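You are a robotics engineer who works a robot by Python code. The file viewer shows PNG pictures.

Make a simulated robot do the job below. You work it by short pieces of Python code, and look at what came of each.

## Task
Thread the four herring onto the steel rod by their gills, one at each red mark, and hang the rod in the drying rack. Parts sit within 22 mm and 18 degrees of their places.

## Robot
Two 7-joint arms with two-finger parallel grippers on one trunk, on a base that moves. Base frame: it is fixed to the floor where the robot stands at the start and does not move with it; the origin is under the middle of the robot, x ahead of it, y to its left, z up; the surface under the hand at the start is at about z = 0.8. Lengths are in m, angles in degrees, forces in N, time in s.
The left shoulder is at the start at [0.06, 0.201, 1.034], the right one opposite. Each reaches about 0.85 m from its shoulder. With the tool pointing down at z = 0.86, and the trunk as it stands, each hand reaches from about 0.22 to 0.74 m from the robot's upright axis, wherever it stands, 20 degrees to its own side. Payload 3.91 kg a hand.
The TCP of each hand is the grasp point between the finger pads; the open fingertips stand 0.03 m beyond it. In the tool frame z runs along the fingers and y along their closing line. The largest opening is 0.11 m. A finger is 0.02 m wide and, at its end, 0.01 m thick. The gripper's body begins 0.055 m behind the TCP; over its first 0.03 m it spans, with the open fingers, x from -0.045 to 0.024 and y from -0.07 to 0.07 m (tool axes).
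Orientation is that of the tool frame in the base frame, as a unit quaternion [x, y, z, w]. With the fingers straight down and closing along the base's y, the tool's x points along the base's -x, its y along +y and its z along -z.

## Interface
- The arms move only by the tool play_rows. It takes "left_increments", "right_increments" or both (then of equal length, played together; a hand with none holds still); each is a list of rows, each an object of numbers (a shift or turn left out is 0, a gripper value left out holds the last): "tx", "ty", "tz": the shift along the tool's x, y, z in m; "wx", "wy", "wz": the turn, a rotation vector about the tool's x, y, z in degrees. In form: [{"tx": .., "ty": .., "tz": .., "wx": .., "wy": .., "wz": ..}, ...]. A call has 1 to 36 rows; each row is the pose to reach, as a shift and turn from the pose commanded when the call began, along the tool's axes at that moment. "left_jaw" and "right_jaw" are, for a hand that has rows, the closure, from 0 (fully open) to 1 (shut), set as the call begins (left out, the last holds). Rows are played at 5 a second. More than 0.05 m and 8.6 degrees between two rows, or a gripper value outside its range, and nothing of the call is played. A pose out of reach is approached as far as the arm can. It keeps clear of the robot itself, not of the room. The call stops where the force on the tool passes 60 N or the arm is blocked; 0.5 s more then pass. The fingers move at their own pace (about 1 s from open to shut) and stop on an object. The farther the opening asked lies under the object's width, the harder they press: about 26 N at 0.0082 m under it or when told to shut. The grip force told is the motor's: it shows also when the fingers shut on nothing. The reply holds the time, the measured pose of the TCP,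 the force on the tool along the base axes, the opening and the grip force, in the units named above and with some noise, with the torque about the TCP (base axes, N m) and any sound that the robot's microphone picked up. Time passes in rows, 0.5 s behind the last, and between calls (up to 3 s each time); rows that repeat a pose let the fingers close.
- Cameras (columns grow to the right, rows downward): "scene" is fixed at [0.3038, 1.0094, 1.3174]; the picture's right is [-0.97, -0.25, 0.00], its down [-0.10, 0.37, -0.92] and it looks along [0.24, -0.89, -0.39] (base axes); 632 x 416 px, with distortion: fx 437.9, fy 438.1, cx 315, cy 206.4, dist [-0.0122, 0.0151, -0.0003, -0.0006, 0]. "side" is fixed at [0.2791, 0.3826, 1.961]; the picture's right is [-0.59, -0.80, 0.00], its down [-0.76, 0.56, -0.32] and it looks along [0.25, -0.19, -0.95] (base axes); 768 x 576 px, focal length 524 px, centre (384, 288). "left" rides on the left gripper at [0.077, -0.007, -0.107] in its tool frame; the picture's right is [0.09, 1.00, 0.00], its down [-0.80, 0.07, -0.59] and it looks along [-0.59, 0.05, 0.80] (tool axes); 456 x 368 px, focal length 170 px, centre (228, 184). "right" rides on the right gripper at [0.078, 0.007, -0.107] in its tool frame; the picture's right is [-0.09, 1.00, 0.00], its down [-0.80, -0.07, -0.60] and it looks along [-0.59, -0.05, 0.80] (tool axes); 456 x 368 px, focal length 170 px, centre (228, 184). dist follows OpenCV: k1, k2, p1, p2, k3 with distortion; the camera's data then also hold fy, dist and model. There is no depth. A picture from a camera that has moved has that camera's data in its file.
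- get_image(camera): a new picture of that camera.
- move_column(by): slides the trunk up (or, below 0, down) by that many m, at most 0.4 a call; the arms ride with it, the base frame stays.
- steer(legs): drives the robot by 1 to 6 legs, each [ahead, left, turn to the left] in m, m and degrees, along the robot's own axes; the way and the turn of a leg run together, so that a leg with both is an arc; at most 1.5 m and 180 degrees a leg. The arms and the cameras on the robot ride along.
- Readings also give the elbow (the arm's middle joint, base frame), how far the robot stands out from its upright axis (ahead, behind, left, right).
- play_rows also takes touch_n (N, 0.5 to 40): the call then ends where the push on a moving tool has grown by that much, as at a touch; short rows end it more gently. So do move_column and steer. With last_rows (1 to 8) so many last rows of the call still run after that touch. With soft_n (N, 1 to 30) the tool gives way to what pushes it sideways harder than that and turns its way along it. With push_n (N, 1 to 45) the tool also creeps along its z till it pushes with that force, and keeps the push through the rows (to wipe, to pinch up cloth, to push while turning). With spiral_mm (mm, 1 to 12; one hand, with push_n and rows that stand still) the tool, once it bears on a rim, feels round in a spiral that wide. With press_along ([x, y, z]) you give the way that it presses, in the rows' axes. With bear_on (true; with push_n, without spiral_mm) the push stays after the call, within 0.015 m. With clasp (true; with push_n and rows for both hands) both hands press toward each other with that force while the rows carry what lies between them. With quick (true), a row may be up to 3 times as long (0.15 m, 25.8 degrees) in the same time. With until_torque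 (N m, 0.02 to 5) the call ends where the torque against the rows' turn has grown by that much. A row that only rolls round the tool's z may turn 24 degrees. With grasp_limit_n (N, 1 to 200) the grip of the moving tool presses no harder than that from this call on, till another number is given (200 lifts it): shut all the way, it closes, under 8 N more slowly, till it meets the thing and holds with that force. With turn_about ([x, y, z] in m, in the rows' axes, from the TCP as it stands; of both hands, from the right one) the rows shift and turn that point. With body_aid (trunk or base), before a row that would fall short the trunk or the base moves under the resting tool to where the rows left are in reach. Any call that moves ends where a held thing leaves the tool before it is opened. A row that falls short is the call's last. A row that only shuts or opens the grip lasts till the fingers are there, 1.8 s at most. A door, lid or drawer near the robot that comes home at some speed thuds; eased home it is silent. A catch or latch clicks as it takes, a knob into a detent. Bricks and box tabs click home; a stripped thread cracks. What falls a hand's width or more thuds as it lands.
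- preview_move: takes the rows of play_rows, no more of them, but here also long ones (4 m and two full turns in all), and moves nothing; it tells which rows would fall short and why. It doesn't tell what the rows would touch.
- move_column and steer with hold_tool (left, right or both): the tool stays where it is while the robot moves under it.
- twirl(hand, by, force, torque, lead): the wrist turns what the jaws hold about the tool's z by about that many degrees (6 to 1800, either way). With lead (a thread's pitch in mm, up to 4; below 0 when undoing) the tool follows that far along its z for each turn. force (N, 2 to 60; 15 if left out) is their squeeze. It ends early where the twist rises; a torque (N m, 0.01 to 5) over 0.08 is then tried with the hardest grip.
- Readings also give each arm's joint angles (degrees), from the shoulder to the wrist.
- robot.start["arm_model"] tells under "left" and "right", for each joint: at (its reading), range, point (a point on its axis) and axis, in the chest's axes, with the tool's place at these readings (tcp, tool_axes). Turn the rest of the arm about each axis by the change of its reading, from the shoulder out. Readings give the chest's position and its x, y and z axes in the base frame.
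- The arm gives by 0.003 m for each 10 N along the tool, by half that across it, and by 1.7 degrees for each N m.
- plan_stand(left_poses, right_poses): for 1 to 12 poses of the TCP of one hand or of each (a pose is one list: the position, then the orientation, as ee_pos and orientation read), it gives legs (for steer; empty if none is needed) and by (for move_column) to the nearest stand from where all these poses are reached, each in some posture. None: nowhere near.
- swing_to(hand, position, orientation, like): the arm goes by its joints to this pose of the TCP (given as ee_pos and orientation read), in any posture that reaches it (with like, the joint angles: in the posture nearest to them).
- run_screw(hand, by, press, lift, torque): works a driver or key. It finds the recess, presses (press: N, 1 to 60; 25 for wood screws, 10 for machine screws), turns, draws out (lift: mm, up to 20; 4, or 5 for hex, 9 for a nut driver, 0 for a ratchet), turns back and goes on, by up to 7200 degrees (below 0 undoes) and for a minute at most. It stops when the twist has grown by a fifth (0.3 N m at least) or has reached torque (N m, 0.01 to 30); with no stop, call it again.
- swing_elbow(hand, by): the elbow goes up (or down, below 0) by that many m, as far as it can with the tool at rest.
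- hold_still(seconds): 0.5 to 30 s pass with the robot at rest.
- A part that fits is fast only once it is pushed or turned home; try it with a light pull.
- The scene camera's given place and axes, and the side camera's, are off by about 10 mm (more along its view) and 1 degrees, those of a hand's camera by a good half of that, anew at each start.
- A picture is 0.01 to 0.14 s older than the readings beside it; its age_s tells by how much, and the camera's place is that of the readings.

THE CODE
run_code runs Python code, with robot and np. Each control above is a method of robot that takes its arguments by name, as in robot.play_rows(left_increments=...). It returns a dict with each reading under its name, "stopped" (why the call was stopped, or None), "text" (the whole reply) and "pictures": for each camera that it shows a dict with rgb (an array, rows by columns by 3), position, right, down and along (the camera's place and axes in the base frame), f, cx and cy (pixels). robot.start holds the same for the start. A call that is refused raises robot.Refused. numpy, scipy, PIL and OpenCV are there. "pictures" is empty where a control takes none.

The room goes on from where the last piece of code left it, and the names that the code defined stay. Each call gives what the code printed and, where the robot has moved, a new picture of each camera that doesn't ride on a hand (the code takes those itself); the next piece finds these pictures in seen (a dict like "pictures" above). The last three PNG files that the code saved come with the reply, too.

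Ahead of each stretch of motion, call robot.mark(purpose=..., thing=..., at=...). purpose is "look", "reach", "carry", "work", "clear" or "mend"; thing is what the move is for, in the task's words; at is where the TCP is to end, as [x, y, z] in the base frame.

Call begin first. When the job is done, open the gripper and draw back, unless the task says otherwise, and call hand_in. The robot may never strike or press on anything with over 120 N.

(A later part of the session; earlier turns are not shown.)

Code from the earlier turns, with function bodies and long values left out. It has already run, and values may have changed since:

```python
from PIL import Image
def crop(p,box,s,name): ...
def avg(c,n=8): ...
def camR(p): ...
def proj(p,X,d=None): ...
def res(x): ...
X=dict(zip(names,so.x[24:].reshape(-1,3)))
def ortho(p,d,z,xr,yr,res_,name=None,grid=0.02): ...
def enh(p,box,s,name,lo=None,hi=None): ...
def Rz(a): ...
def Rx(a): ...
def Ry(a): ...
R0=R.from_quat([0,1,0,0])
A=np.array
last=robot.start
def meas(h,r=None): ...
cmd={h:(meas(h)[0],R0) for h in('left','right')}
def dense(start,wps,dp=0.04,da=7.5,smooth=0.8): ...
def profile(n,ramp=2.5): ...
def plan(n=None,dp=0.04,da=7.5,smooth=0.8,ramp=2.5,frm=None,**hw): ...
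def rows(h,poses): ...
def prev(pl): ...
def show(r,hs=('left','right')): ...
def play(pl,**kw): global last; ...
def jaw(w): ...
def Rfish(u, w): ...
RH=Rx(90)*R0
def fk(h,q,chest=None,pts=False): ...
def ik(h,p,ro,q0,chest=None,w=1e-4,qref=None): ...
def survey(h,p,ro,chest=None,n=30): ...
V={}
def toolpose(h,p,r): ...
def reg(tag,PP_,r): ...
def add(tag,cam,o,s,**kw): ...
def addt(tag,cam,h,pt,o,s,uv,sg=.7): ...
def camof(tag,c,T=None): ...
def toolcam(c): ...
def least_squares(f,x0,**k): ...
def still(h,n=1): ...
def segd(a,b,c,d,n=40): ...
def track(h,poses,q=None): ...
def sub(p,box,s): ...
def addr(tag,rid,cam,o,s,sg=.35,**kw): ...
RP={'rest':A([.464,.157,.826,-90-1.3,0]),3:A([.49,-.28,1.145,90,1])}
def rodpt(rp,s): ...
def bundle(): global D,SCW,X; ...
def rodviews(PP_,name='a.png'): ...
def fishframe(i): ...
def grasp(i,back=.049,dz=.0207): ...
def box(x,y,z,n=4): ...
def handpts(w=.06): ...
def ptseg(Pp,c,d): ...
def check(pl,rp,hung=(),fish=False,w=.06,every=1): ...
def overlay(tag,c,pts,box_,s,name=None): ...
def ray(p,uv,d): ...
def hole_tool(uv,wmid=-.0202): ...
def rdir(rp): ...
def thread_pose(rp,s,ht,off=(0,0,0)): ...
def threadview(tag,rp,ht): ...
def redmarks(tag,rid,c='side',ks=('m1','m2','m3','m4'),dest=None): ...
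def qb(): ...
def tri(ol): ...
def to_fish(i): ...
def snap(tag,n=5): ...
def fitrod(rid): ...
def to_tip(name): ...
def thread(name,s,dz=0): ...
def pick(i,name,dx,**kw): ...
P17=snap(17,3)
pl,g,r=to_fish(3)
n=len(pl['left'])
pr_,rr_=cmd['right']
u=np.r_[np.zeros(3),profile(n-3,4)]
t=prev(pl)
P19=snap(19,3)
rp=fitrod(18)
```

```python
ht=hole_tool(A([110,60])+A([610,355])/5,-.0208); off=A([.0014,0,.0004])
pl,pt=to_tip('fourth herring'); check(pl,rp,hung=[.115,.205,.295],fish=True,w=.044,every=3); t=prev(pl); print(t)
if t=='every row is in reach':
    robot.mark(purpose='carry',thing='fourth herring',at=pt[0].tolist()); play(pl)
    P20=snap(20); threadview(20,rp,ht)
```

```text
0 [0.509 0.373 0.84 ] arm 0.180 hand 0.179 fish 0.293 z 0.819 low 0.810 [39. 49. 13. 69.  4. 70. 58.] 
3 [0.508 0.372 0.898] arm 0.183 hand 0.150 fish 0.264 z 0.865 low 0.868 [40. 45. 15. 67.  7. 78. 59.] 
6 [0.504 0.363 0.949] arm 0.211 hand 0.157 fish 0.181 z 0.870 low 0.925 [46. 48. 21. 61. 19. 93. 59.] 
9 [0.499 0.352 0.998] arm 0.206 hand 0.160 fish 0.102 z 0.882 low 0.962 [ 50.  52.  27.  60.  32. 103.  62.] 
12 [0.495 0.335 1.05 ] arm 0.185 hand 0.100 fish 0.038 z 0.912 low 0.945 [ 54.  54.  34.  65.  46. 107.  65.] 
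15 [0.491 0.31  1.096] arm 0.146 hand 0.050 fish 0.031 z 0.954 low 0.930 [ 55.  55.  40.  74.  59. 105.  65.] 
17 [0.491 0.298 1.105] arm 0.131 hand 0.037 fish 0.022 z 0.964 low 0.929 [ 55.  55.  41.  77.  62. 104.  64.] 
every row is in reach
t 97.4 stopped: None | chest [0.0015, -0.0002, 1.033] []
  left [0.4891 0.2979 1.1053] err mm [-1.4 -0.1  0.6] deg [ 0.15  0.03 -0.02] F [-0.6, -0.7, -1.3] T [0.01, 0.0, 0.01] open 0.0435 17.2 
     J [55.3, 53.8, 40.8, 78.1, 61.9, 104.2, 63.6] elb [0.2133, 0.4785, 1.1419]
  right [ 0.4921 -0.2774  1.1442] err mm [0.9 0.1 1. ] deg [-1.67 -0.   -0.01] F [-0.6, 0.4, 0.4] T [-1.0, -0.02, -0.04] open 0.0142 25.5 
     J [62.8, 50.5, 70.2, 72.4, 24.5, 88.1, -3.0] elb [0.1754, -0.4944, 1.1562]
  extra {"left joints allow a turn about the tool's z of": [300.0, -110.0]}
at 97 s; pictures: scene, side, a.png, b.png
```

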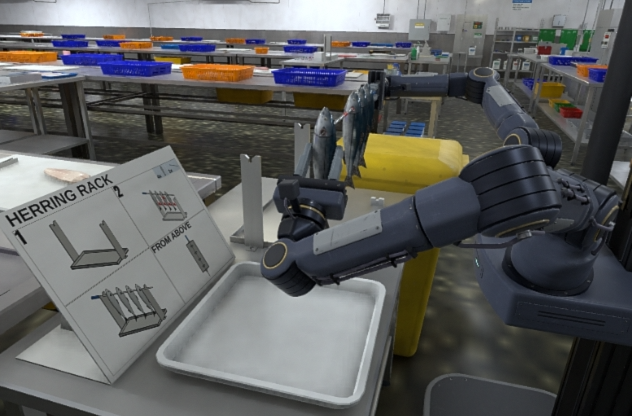

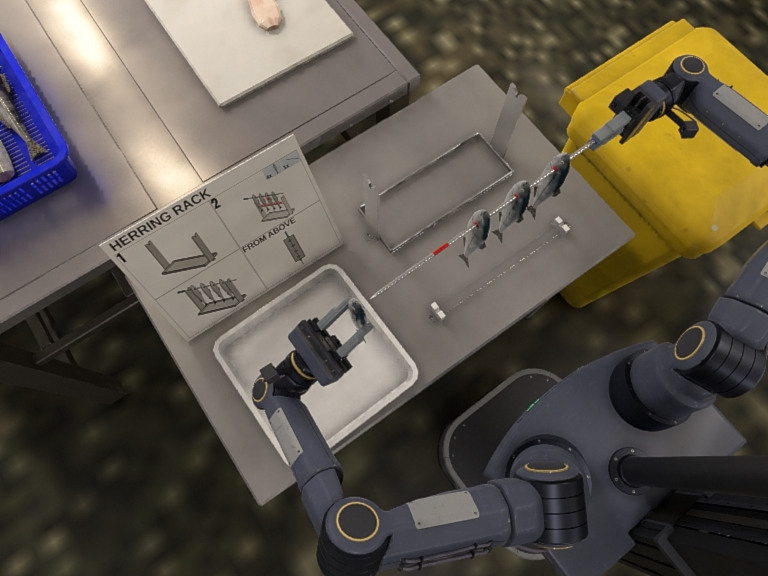

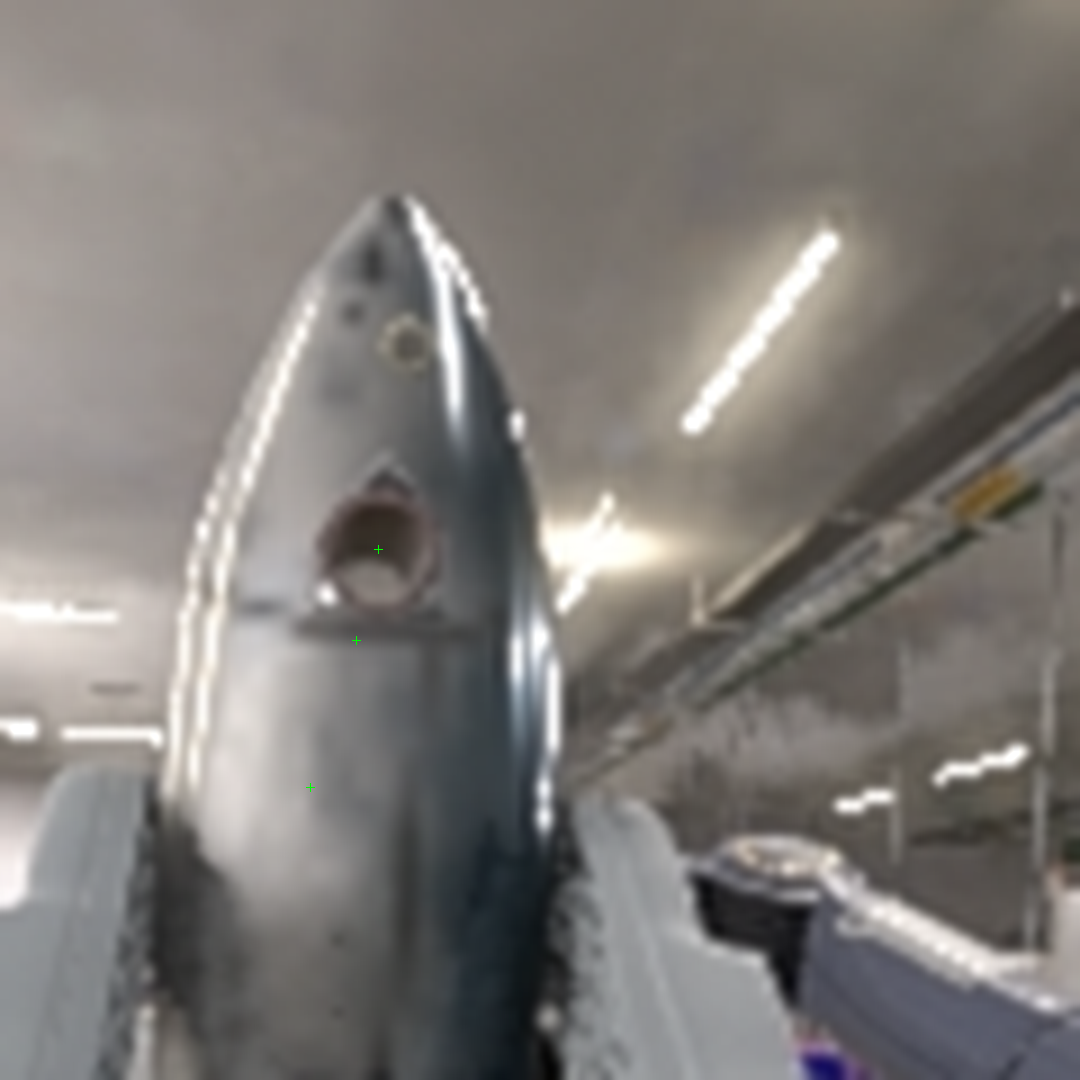

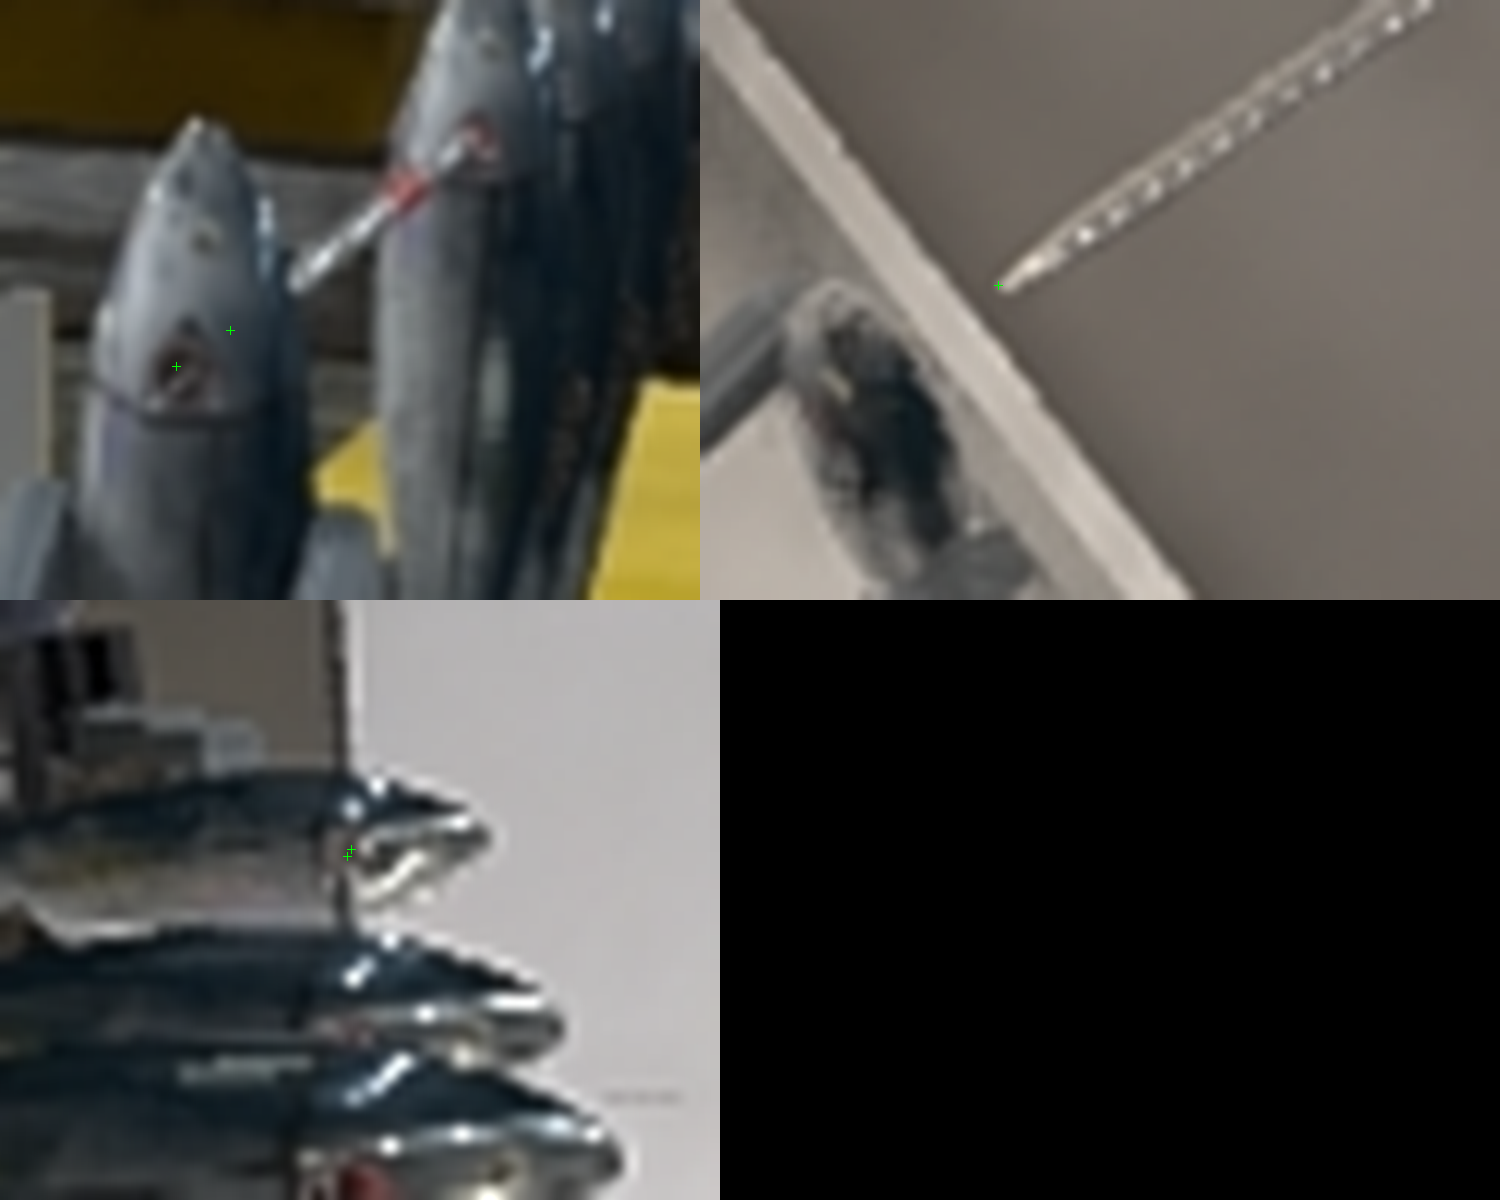

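```python
thread('fourth herring',.3845,-.008)
P21=snap(21,3); crop(P21['left'],(100,0,356,230),3,'a.png'); rodviews(P21,'b.png')
```

```text
t 100.0 stopped: None | chest [0.0023, -0.0007, 1.034] []
  left [0.4896 0.2492 1.1041] err mm [-1.  -0.8 -0.1] deg [ 0.08  0.04 -0.2 ] F [-0.8, 0.5, -0.5] T [0.0, 0.03, -0.01] open 0.0435 16.8 
     J [53.0, 53.8, 42.5, 84.4, 61.7, 97.8, 58.4] elb [0.225, 0.4748, 1.1502]
  right [ 0.492  -0.2775  1.1442] err mm [ 0.8 -0.   1. ] deg [-1.67 -0.   -0.01] F [0.4, 0.8, 0.0] T [-1.0, 0.02, 0.02] open 0.0142 25.6 
     J [62.8, 50.5, 70.2, 72.4, 24.5, 88.1, -3.0] elb [0.1754, -0.4944, 1.1562]
  extra {"left joints allow a turn about the tool's z of": [290.0, -120.0]}
t 102.9 stopped: None | chest [0.0024, -0.0009, 1.034] []
  left [0.4906 0.1254 1.0948] err mm [-0.3 -0.1 -0.3] deg [ 0.08  0.04 -0.2 ] F [-0.7, -0.5, -0.3] T [-0.01, 0.02, -0.01] open 0.0435 16.8 
     J [43.0, 56.9, 43.6, 94.5, 65.3, 83.7, 45.4] elb [0.2676, 0.4448, 1.1417]
  right [ 0.4921 -0.2777  1.1441] err mm [ 0.9 -0.2  0.9] deg [-2.15 -0.   -0.01] F [0.7, 0.5, -0.3] T [-1.23, -0.01, -0.03] open 0.0144 25.7 
     J [62.8, 50.3, 70.1, 72.4, 24.3, 88.1, -3.0] elb [0.1771, -0.494, 1.1592]
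  extra {"left joints allow a turn about the tool's z of": [280.0, -130.0]}
at 103 s; pictures: scene, side, a.png, b.png
```

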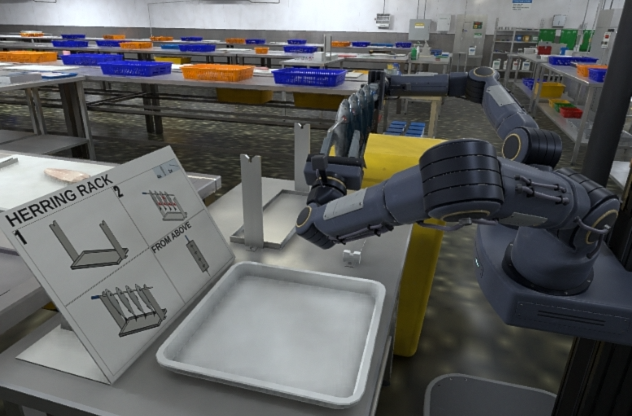

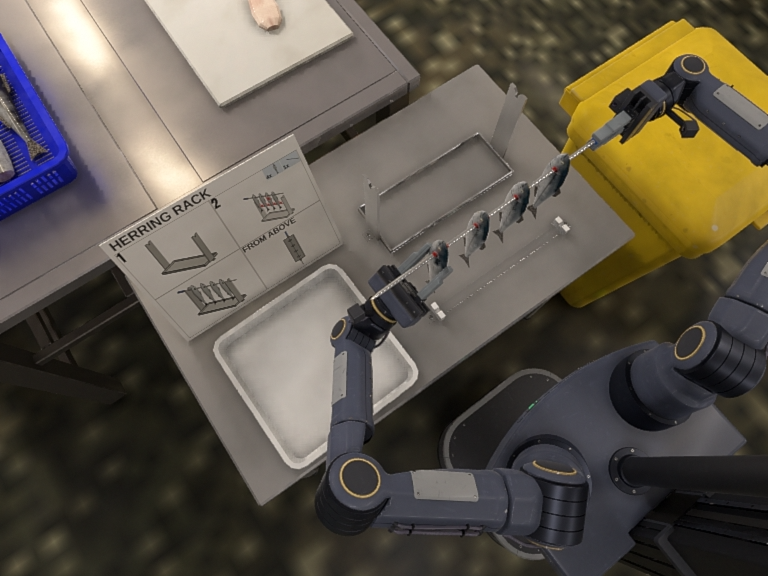

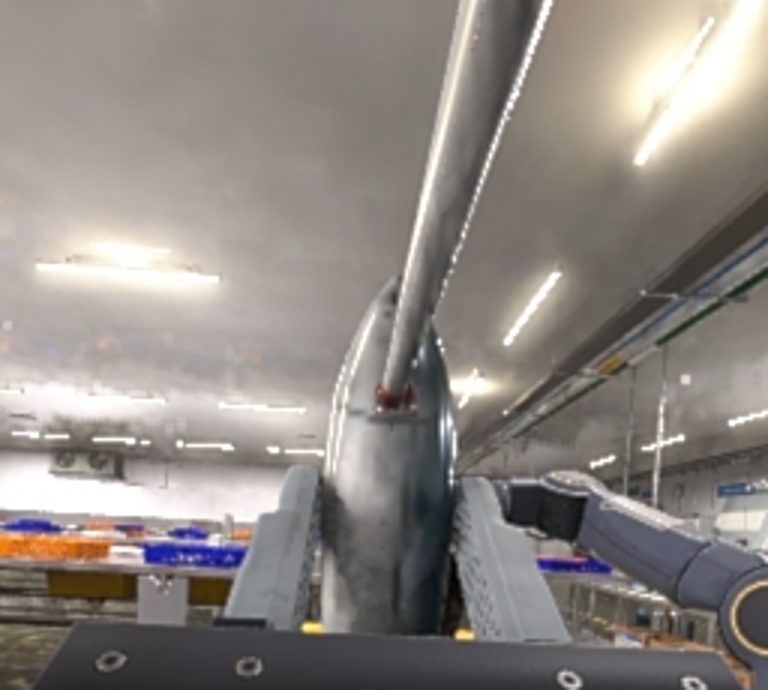

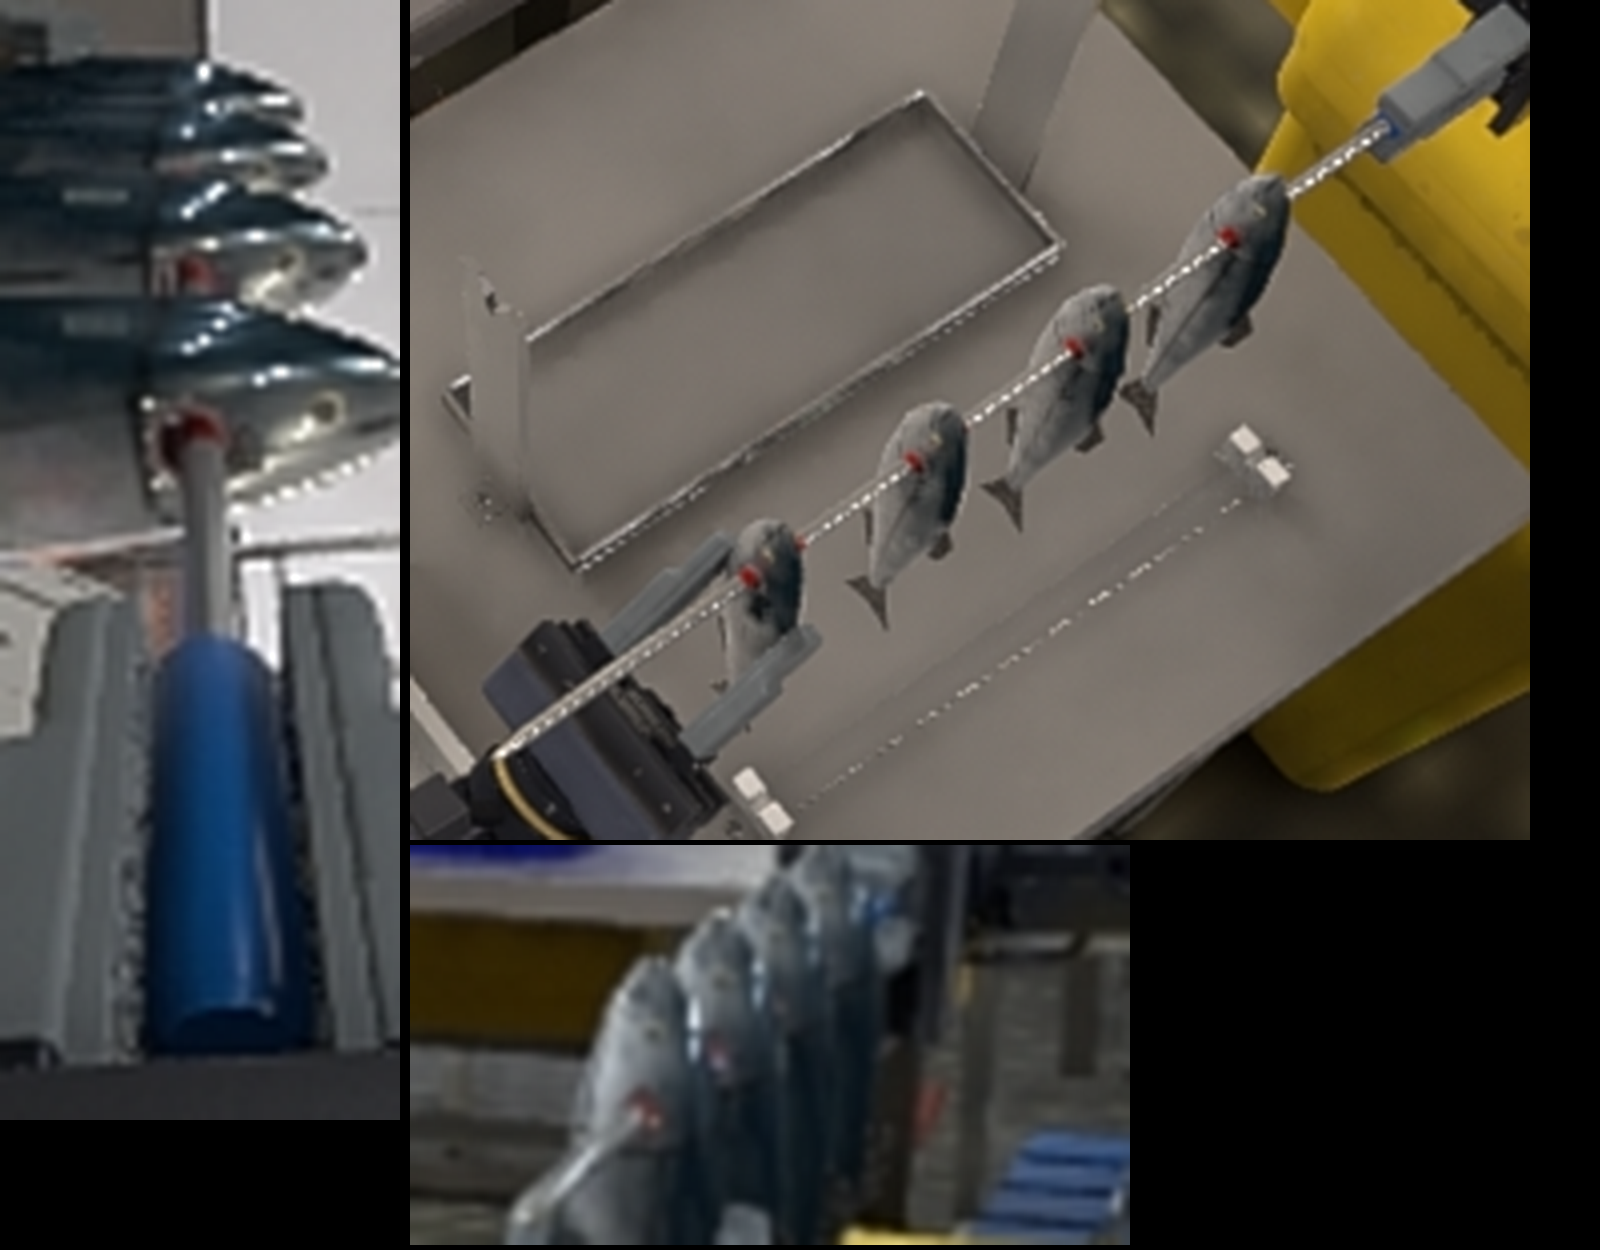

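```python
p,q=cmd['left']
robot.mark(purpose='work',thing='fourth herring',at=(p-[0,0,.006]).tolist())
play(plan(n=5,left=[(p-[0,0,.006],Rx(-1.2)*q)]))
P22=snap(22,3); rodviews(P22,'b.png')
```

```text
t 104.0 stopped: None | chest [0.0024, -0.0009, 1.034] []
  left [0.4896 0.1254 1.089 ] err mm [-1.3 -0.1 -0.1] deg [-0.06  0.29 -0.16] F [0.7, -1.6, 0.1] T [0.02, -0.01, 0.02] open 0.0435 16.4 
     J [43.2, 58.3, 43.5, 94.7, 65.6, 84.2, 44.4] elb [0.2706, 0.4505, 1.1325]
  right [ 0.4919 -0.2778  1.1439] err mm [ 0.7 -0.3  0.7] deg [-2.4  -0.   -0.01] F [-1.0, 0.3, 0.2] T [-1.41, -0.03, 0.04] open 0.0149 25.9 
     J [62.7, 50.2, 70.0, 72.3, 24.1, 88.2, -2.9] elb [0.1787, -0.4932, 1.1569]
  extra {"left joints allow a turn about the tool's z of": [280.0, -130.0]}
at 104 s; pictures: scene, side, b.png
```

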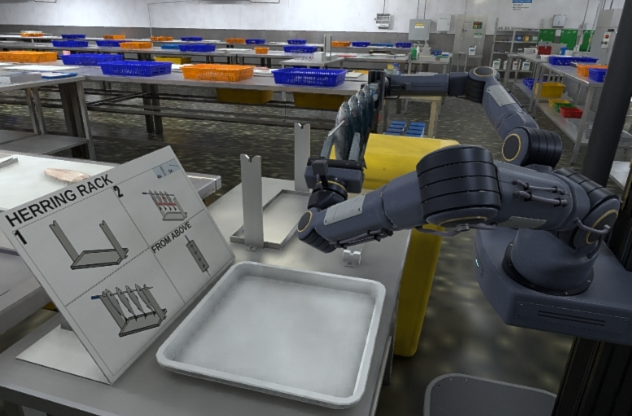

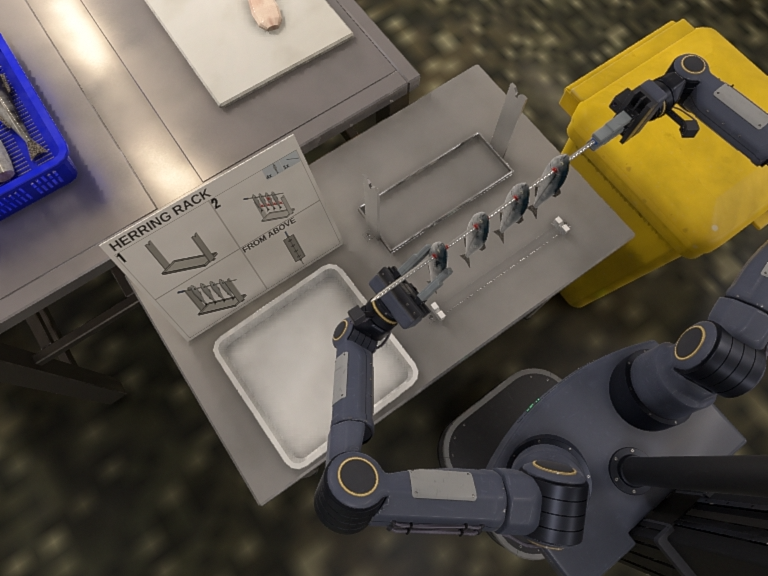

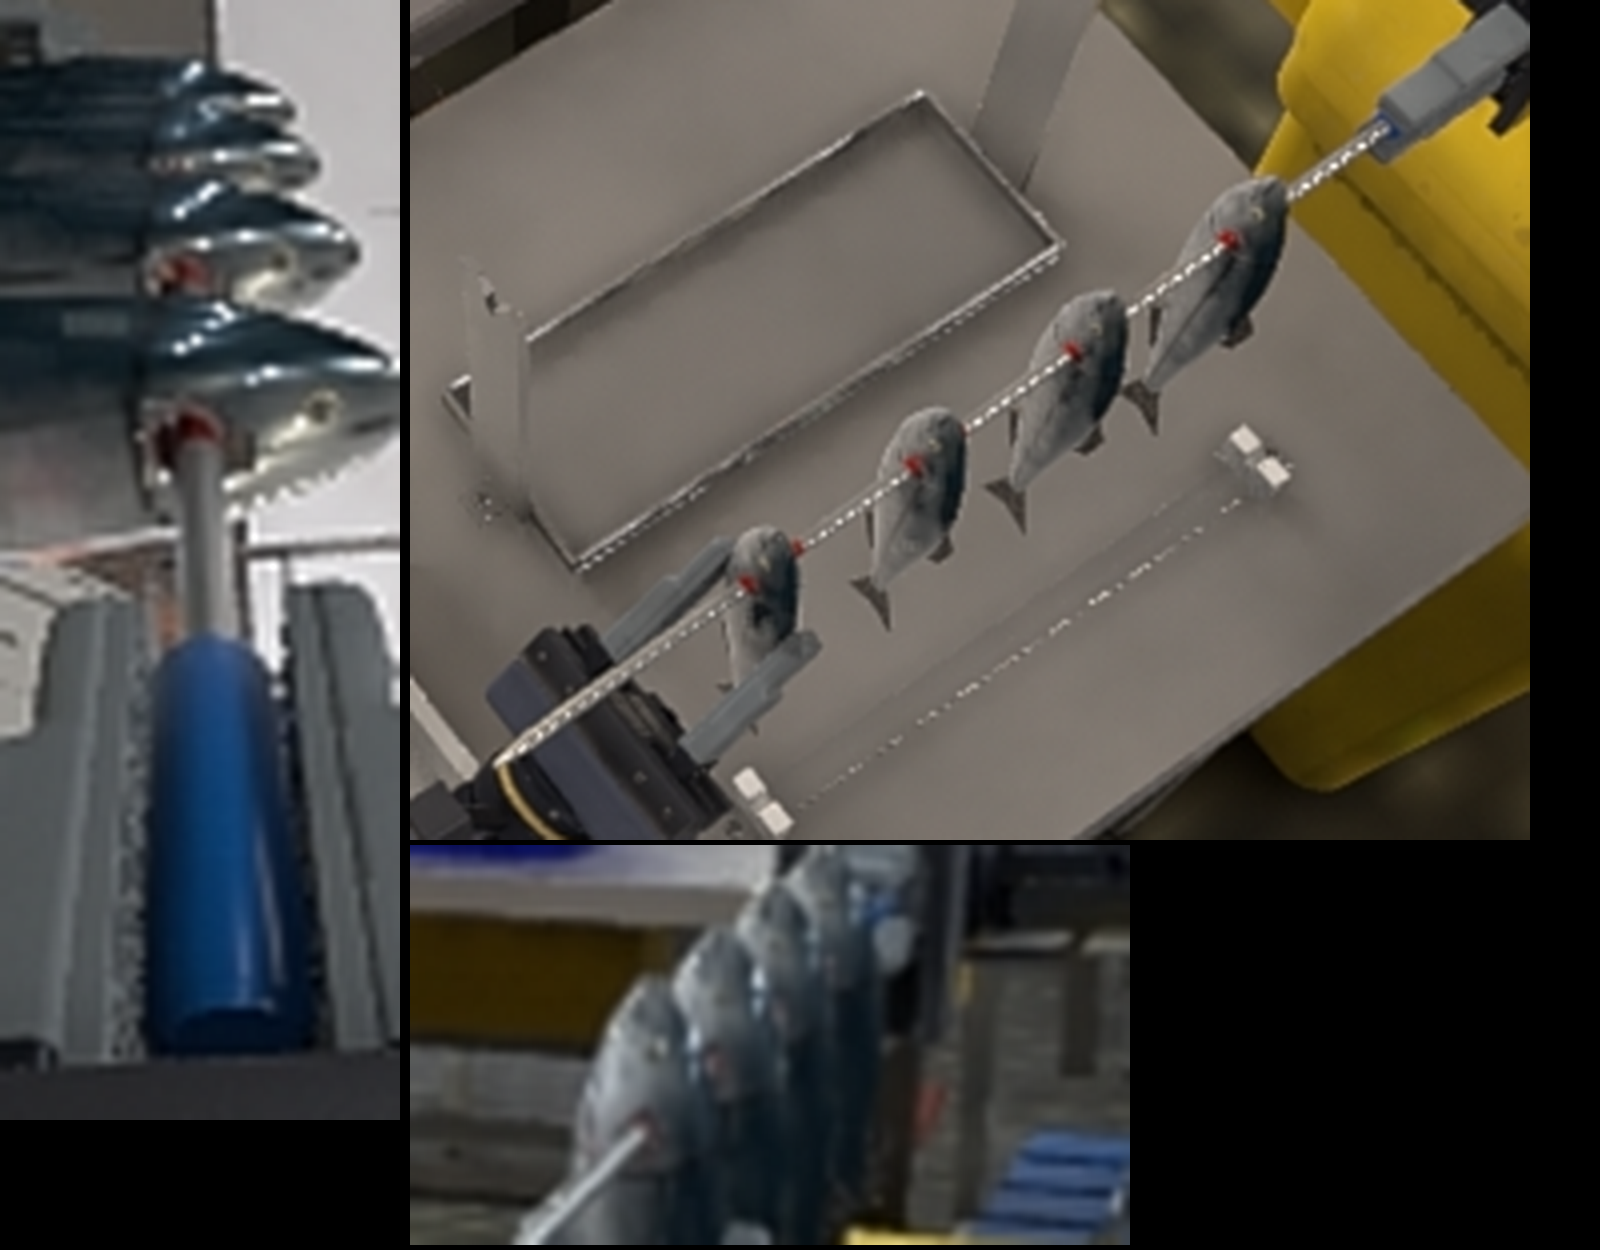

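```python
r=robot.hold_still(seconds=2); last=r; show(r)
P23=snap(23,3)
im=Image.new('RGB',(1600,1120))
for i,PP_ in enumerate((P19,P21,P22,P23)): im.paste(sub(PP_['right'],(205,80,255,220),8),(400*i,0))
im.save('a.png')
```

```text
t 106.0 stopped: None | chest [0.0024, -0.0009, 1.034] []
  left [0.4897 0.1255 1.089 ] err mm [-1.2  0.  -0.1] deg [0.01 0.29 0.02] F [0.7, -0.7, -0.6] T [0.04, 0.01, -0.03] open 0.0435 16.6 
     J [43.2, 58.3, 43.5, 94.6, 65.6, 84.2, 44.5] elb [0.2691, 0.4456, 1.1323]
  right [ 0.492  -0.2778  1.144 ] err mm [ 0.8 -0.3  0.8] deg [-2.4  -0.   -0.01] F [-0.6, 0.4, -0.4] T [-1.43, -0.02, 0.0] open 0.0149 26.0 
     J [62.7, 50.2, 70.0, 72.3, 24.1, 88.2, -2.9] elb [0.1787, -0.4932, 1.1569]
  extra {'left_mean force': [0.11, -0.25, 0.1], 'right_mean force': [0.1, 0.16, 0.04]}
at 106 s; pictures: scene, side, a.png
```

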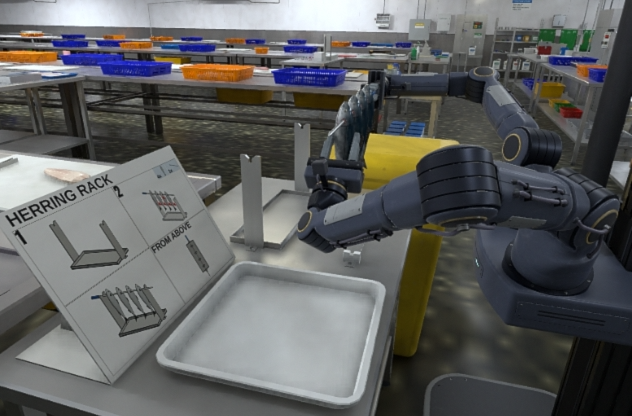

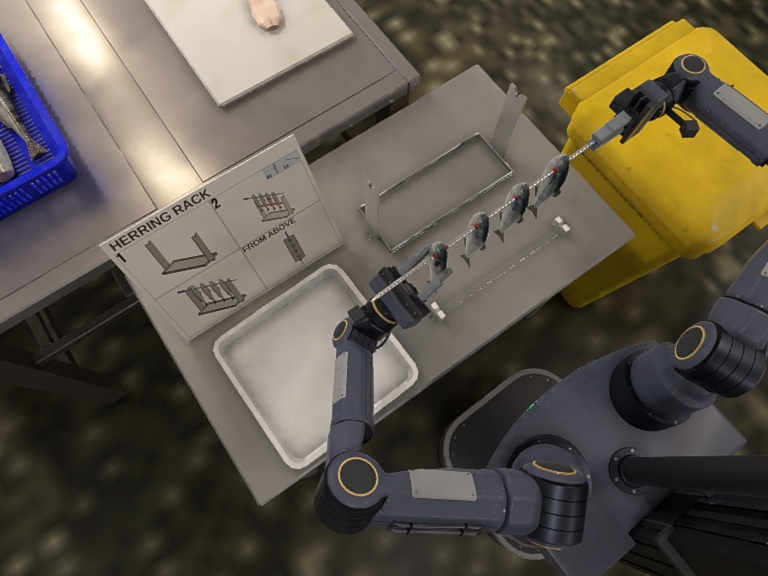

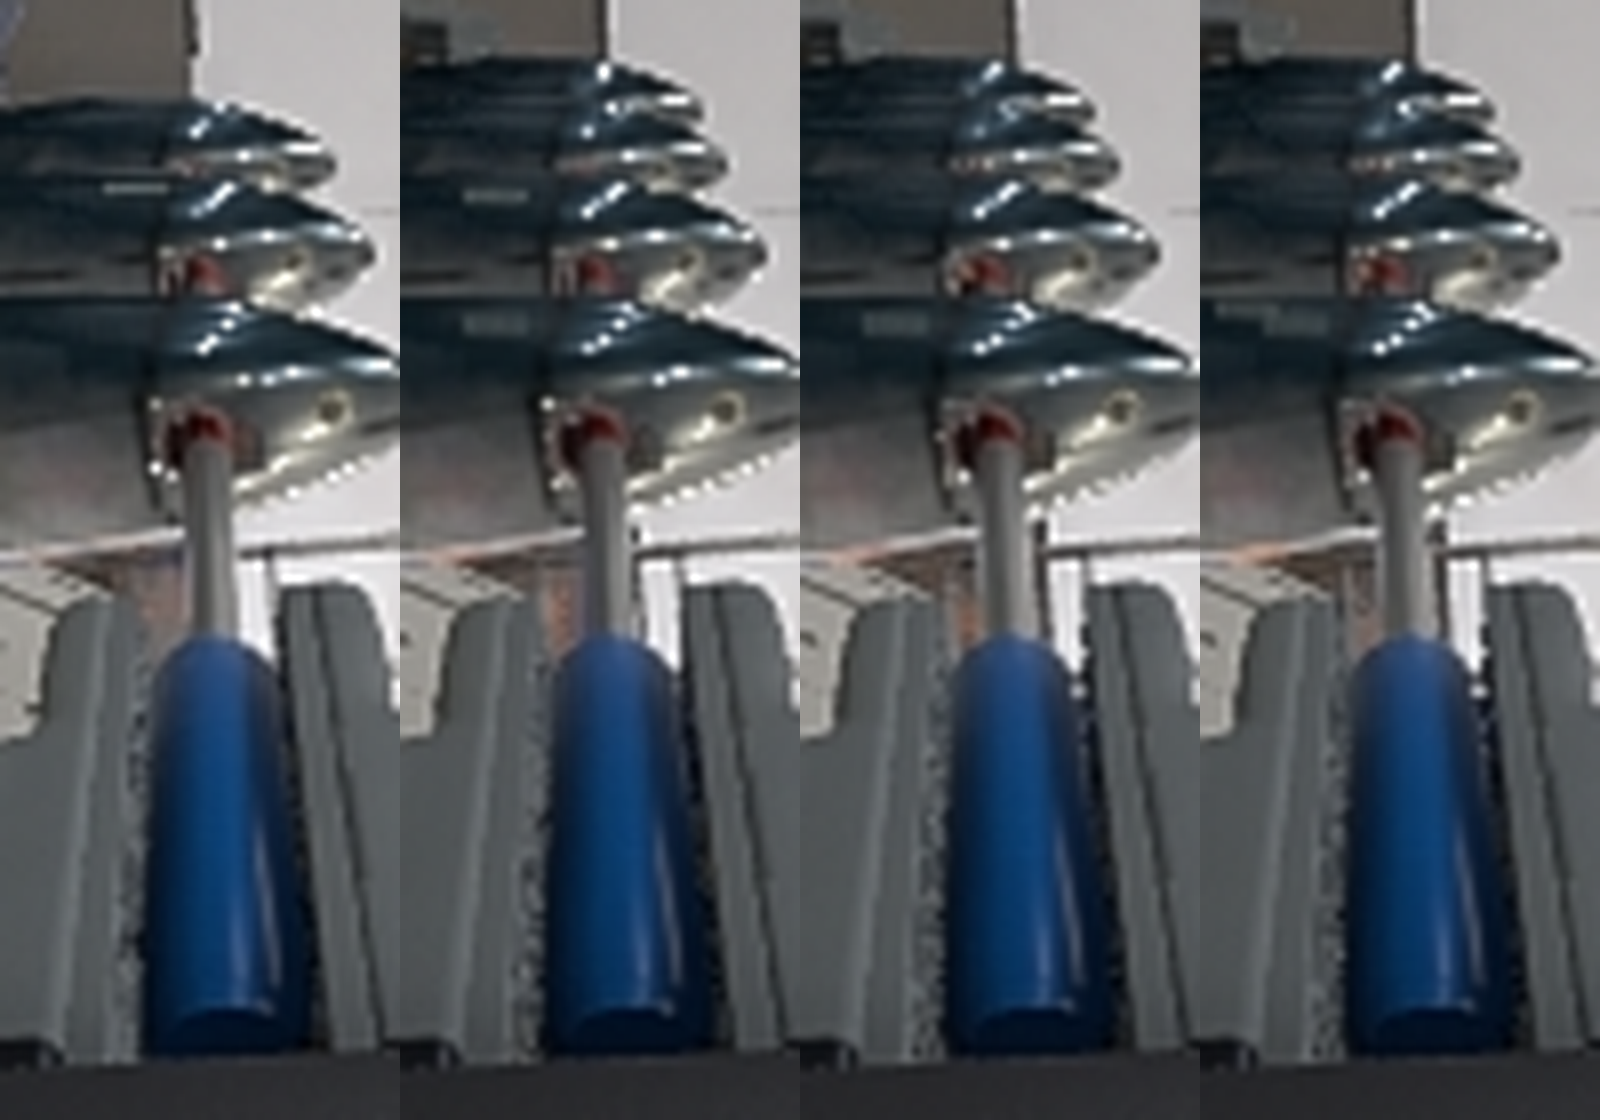

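```python
rp=RP[18]+[0,0,-.0003,0,-1.65]; RP[23]=rp.copy()
p,q=cmd['left']; SG=.234
RGm=Rx(-1.1)*Rz(90.15)*R0; Gm=rodpt(rp,SG)+[0,0,.012]; print(Gm)
wp=[(p+[0,.06,-.006],q),(A([.487,.305,1.085]),Rx(14)*q),(A([.485,.335,1.16]),Rx(50)*q),(A([.487,.26,1.215]),Rx(78)*q),(A([.49,.05,1.208]),Rx(-14)*RGm),(Gm+[0,0,.045],RGm)]
pl=plan(dp=.04,da=7.5,smooth=.9,ramp=3,left=wp)
check(pl,rp,hung=[.115,.205,.295,.385],w=.066,every=1)
RF=Rz(-1.7)*Ry(-50)*Rz(-90)*R0
L=pl['left'][::2]+[(Gm,RGm),(Gm,RGm),(A([.52,-.08,1.13]),Rz(0)*R0),(A([.54,-.095,1.125]),Rz(-70)*R0),(A([.70,-.083,1.08]),RF),(A([.70,-.083,1.03]),RF)]
Rr=[cmd['right']]*(len(L)-5)+[(A([.44,-.40,1.16]),RH)]*5
print(prev(pl)); print(prev(dict(left=L,right=Rr))); print(RF.apply([0,0,1]))
```

```text
[ 0.4908 -0.0463  1.1528]
0 [0.491 0.132 1.088] arm 0.062 hand 0.018  low 0.909 [44. 59. 43. 94. 65. 85. 45.] 
1 [0.491 0.152 1.087] arm 0.068 hand 0.022  low 0.908 [45. 58. 43. 92. 64. 87. 47.] 
2 [0.49  0.184 1.085] arm 0.071 hand 0.038  low 0.910 [48. 57. 42. 90. 62. 91. 50.] 
3 [0.49  0.224 1.084] arm 0.083 hand 0.039  low 0.919 [51. 54. 40. 86. 60. 95. 55.] 
4 [0.488 0.261 1.085] arm 0.103 hand 0.038  low 0.934 [53. 52. 39. 81. 57. 99. 59.] 
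5 [0.487 0.291 1.09 ] arm 0.123 hand 0.039  low 0.956 [ 54.  50.  37.  76.  54. 102.  63.] 
6 [0.487 0.308 1.101] arm 0.132 hand 0.042  low 0.989 [ 54.  47.  36.  72.  51. 104.  67.] 
7 [0.486 0.317 1.115] arm 0.135 hand 0.044  low 1.029 [ 53.  43.  35.  69.  48. 104.  70.] 
8 [0.486 0.323 1.13 ] arm 0.138 hand 0.047  low 1.070 [ 51.  40.  34.  66.  44. 105.  73.] 
9 [0.485 0.327 1.146] arm 0.144 hand 0.051  low 1.109 [ 49.  37.  33.  63.  41. 106.  76.] 
10 [0.485 0.325 1.161] arm 0.145 hand 0.052  low 1.133 [ 47.  34.  32.  60.  36. 106.  78.] 
11 [0.486 0.312 1.175] arm 0.139 hand 0.047  low 1.155 [ 43.  31.  31.  59.  32. 105.  81.] 
12 [0.486 0.294 1.19 ] arm 0.133 hand 0.044  low 1.166 [ 39.  28.  30.  59.  27. 103.  84.] 
13 [0.487 0.272 1.203] arm 0.129 hand 0.047  low 1.177 [ 34.  25.  30.  59.  21. 102.  88.] 
14 [0.487 0.244 1.211] arm 0.124 hand 0.052  low 1.183 [ 27.  23.  30.  59.  15. 100.  93.] 
15 [0.488 0.209 1.213] arm 0.121 hand 0.052  low 1.183 [21. 22. 30. 61.  9. 97. 98.] 
16 [0.488 0.17  1.212] arm 0.124 hand 0.044  low 1.181 [ 13.  22.  29.  62.   2.  95. 104.] 
17 [0.489 0.131 1.211] arm 0.109 hand 0.025  low 1.179 [  5.  24.  29.  62.  -4.  94. 111.] 
18 [0.489 0.091 1.209] arm 0.096 hand 0.023  low 1.178 [ -4.  27.  28.  60. -11.  95. 118.] 
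19 [0.49  0.052 1.207] arm 0.097 hand 0.026  low 1.175 [-13.  31.  27.  56. -17.  98. 124.] 
20 [0.49  0.013 1.204] arm 0.094 hand 0.019  low 1.173 [-21.  37.  25.  51. -23. 101. 129.] 
21 [ 0.491 -0.02   1.201] arm 0.093 hand 0.028  low 1.170 [-27.  42.  23.  44. -27. 105. 131.] 
22 [ 0.491 -0.04   1.199] arm 0.092 hand 0.026  low 1.168 [-31.  46.  22.  40. -29. 108. 132.] 
23 [ 0.491 -0.046  1.198] arm 0.090 hand 0.023  low 1.168 [-32.  48.  21.  38. -30. 110. 132.] 
every row is in reach
left hand would fall short: row 17 (row 17: joint 6 at its end (1 is at the shoulder); short by 0.164 m and 301.0 degrees; another posture of the arm reaches the last pose; with body_aid the robot looks for a place from which the rows are in reach)
[ 0.7657 -0.0227 -0.6428]
at 106 s; pictures: scene, side
```

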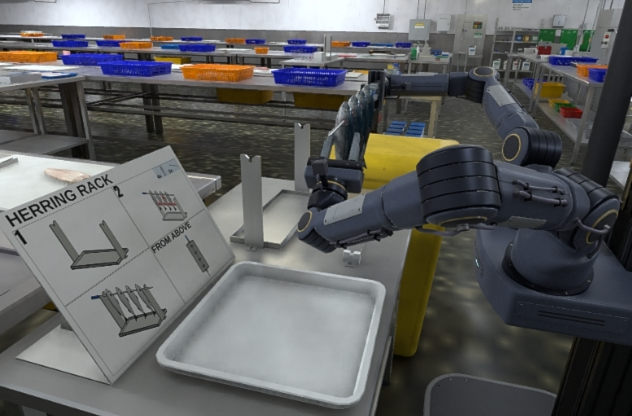

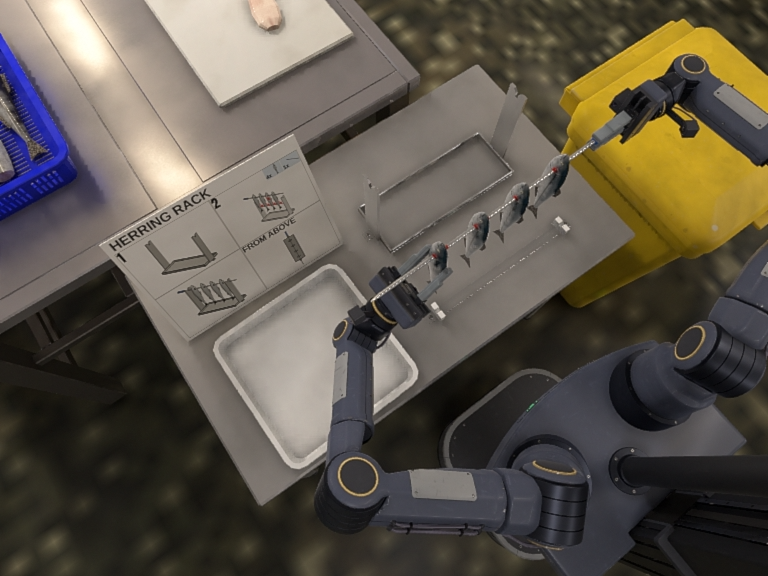

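```python
def rows(h,poses):
    p0,r0=cmd[h]; o=[]; wl=np.zeros(3)
    for p,r in poses:
        t=r0.inv().apply(A(p)-p0); w=np.degrees((r0.inv()*r).as_rotvec()); n=np.linalg.norm(w)
        if n>1:
            w2=w*(n-360)/n
            if np.linalg.norm(w2-wl)<np.linalg.norm(w-wl): w=w2
        wl=w; o.append(dict(zip(['tx','ty','tz','wx','wy','wz'],map(float,np.r_[t,w]))))
    return o
print(prev(dict(left=L,right=Rr)))
robot.mark(purpose='clear',thing='fourth herring',at=(cmd['left'][0]+[0,.06,-.006]).tolist())
play(still('left'),left_jaw=jaw(.066),grasp_limit_n=200)
if last['right_opening']<.0158:
    robot.mark(purpose='reach',thing='steel rod',at=Gm.tolist()); play(pl)
P24=snap(24,4); rodviews(P24,'b.png')
overlay(24,'left',[rodpt(rp,s) for s in(.13,.19,.22,.234,.28,.31)],(150,0,330,230),5,'a.png')
```

```text
every row is in reach
t 106.8 stopped: None | chest [0.0024, -0.0009, 1.034] []
  left [0.49   0.1265 1.0889] err mm [-0.9  1.  -0.2] deg [ 0.01  0.36 -0.12] F [-0.2, 0.4, 0.2] T [0.0, -0.01, 0.01] open 0.0663 0.1 
     J [43.3, 58.3, 43.4, 94.6, 65.5, 84.2, 44.5] elb [0.2707, 0.4519, 1.1311]
  right [ 0.492  -0.2779  1.1439] err mm [ 0.8 -0.4  0.7] deg [-2.4  -0.   -0.01] F [-0.2, 0.5, -0.4] T [-1.43, -0.01, 0.06] open 0.0149 26.1 
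     J [62.7, 50.2, 70.0, 72.3, 24.1, 88.2, -2.9] elb [0.1784, -0.4944, 1.1593]
  extra {'left_mean force': [-0.11, -0.26, 0.12], 'right_mean force': [-0.08, 0.12, -0.43], "left joints allow a turn about the tool's z of": [280.0, -130.0]}
t 112.1 stopped: None | chest [0.003, -0.0016, 1.0326] []
  left [ 0.4881 -0.0471  1.1961] err mm [-2.7 -0.8 -1.7] deg [0.13 0.32 0.17] F [0.2, -0.3, 0.5] T [0.04, -0.01, -0.02] open 0.0663 0.0 
     J [-32.8, 47.2, 20.3, 38.3, -28.8, 109.5, 132.4] elb [0.2673, 0.1531, 1.2935]
  right [ 0.4927 -0.2767  1.143 ] err mm [ 1.5  0.8 -0.2] deg [-2.4  -0.   -0.01] F [0.4, -0.4, 0.2] T [-1.47, -0.04, 0.01] open 0.015 26.0 
     J [62.7, 50.0, 70.1, 72.3, 24.1, 88.2, -2.8] elb [0.1823, -0.492, 1.1573]
  extra {"left joints allow a turn about the tool's z of": [310.0, -40.0]}
at 112 s; pictures: scene, side, b.png, a.png
```

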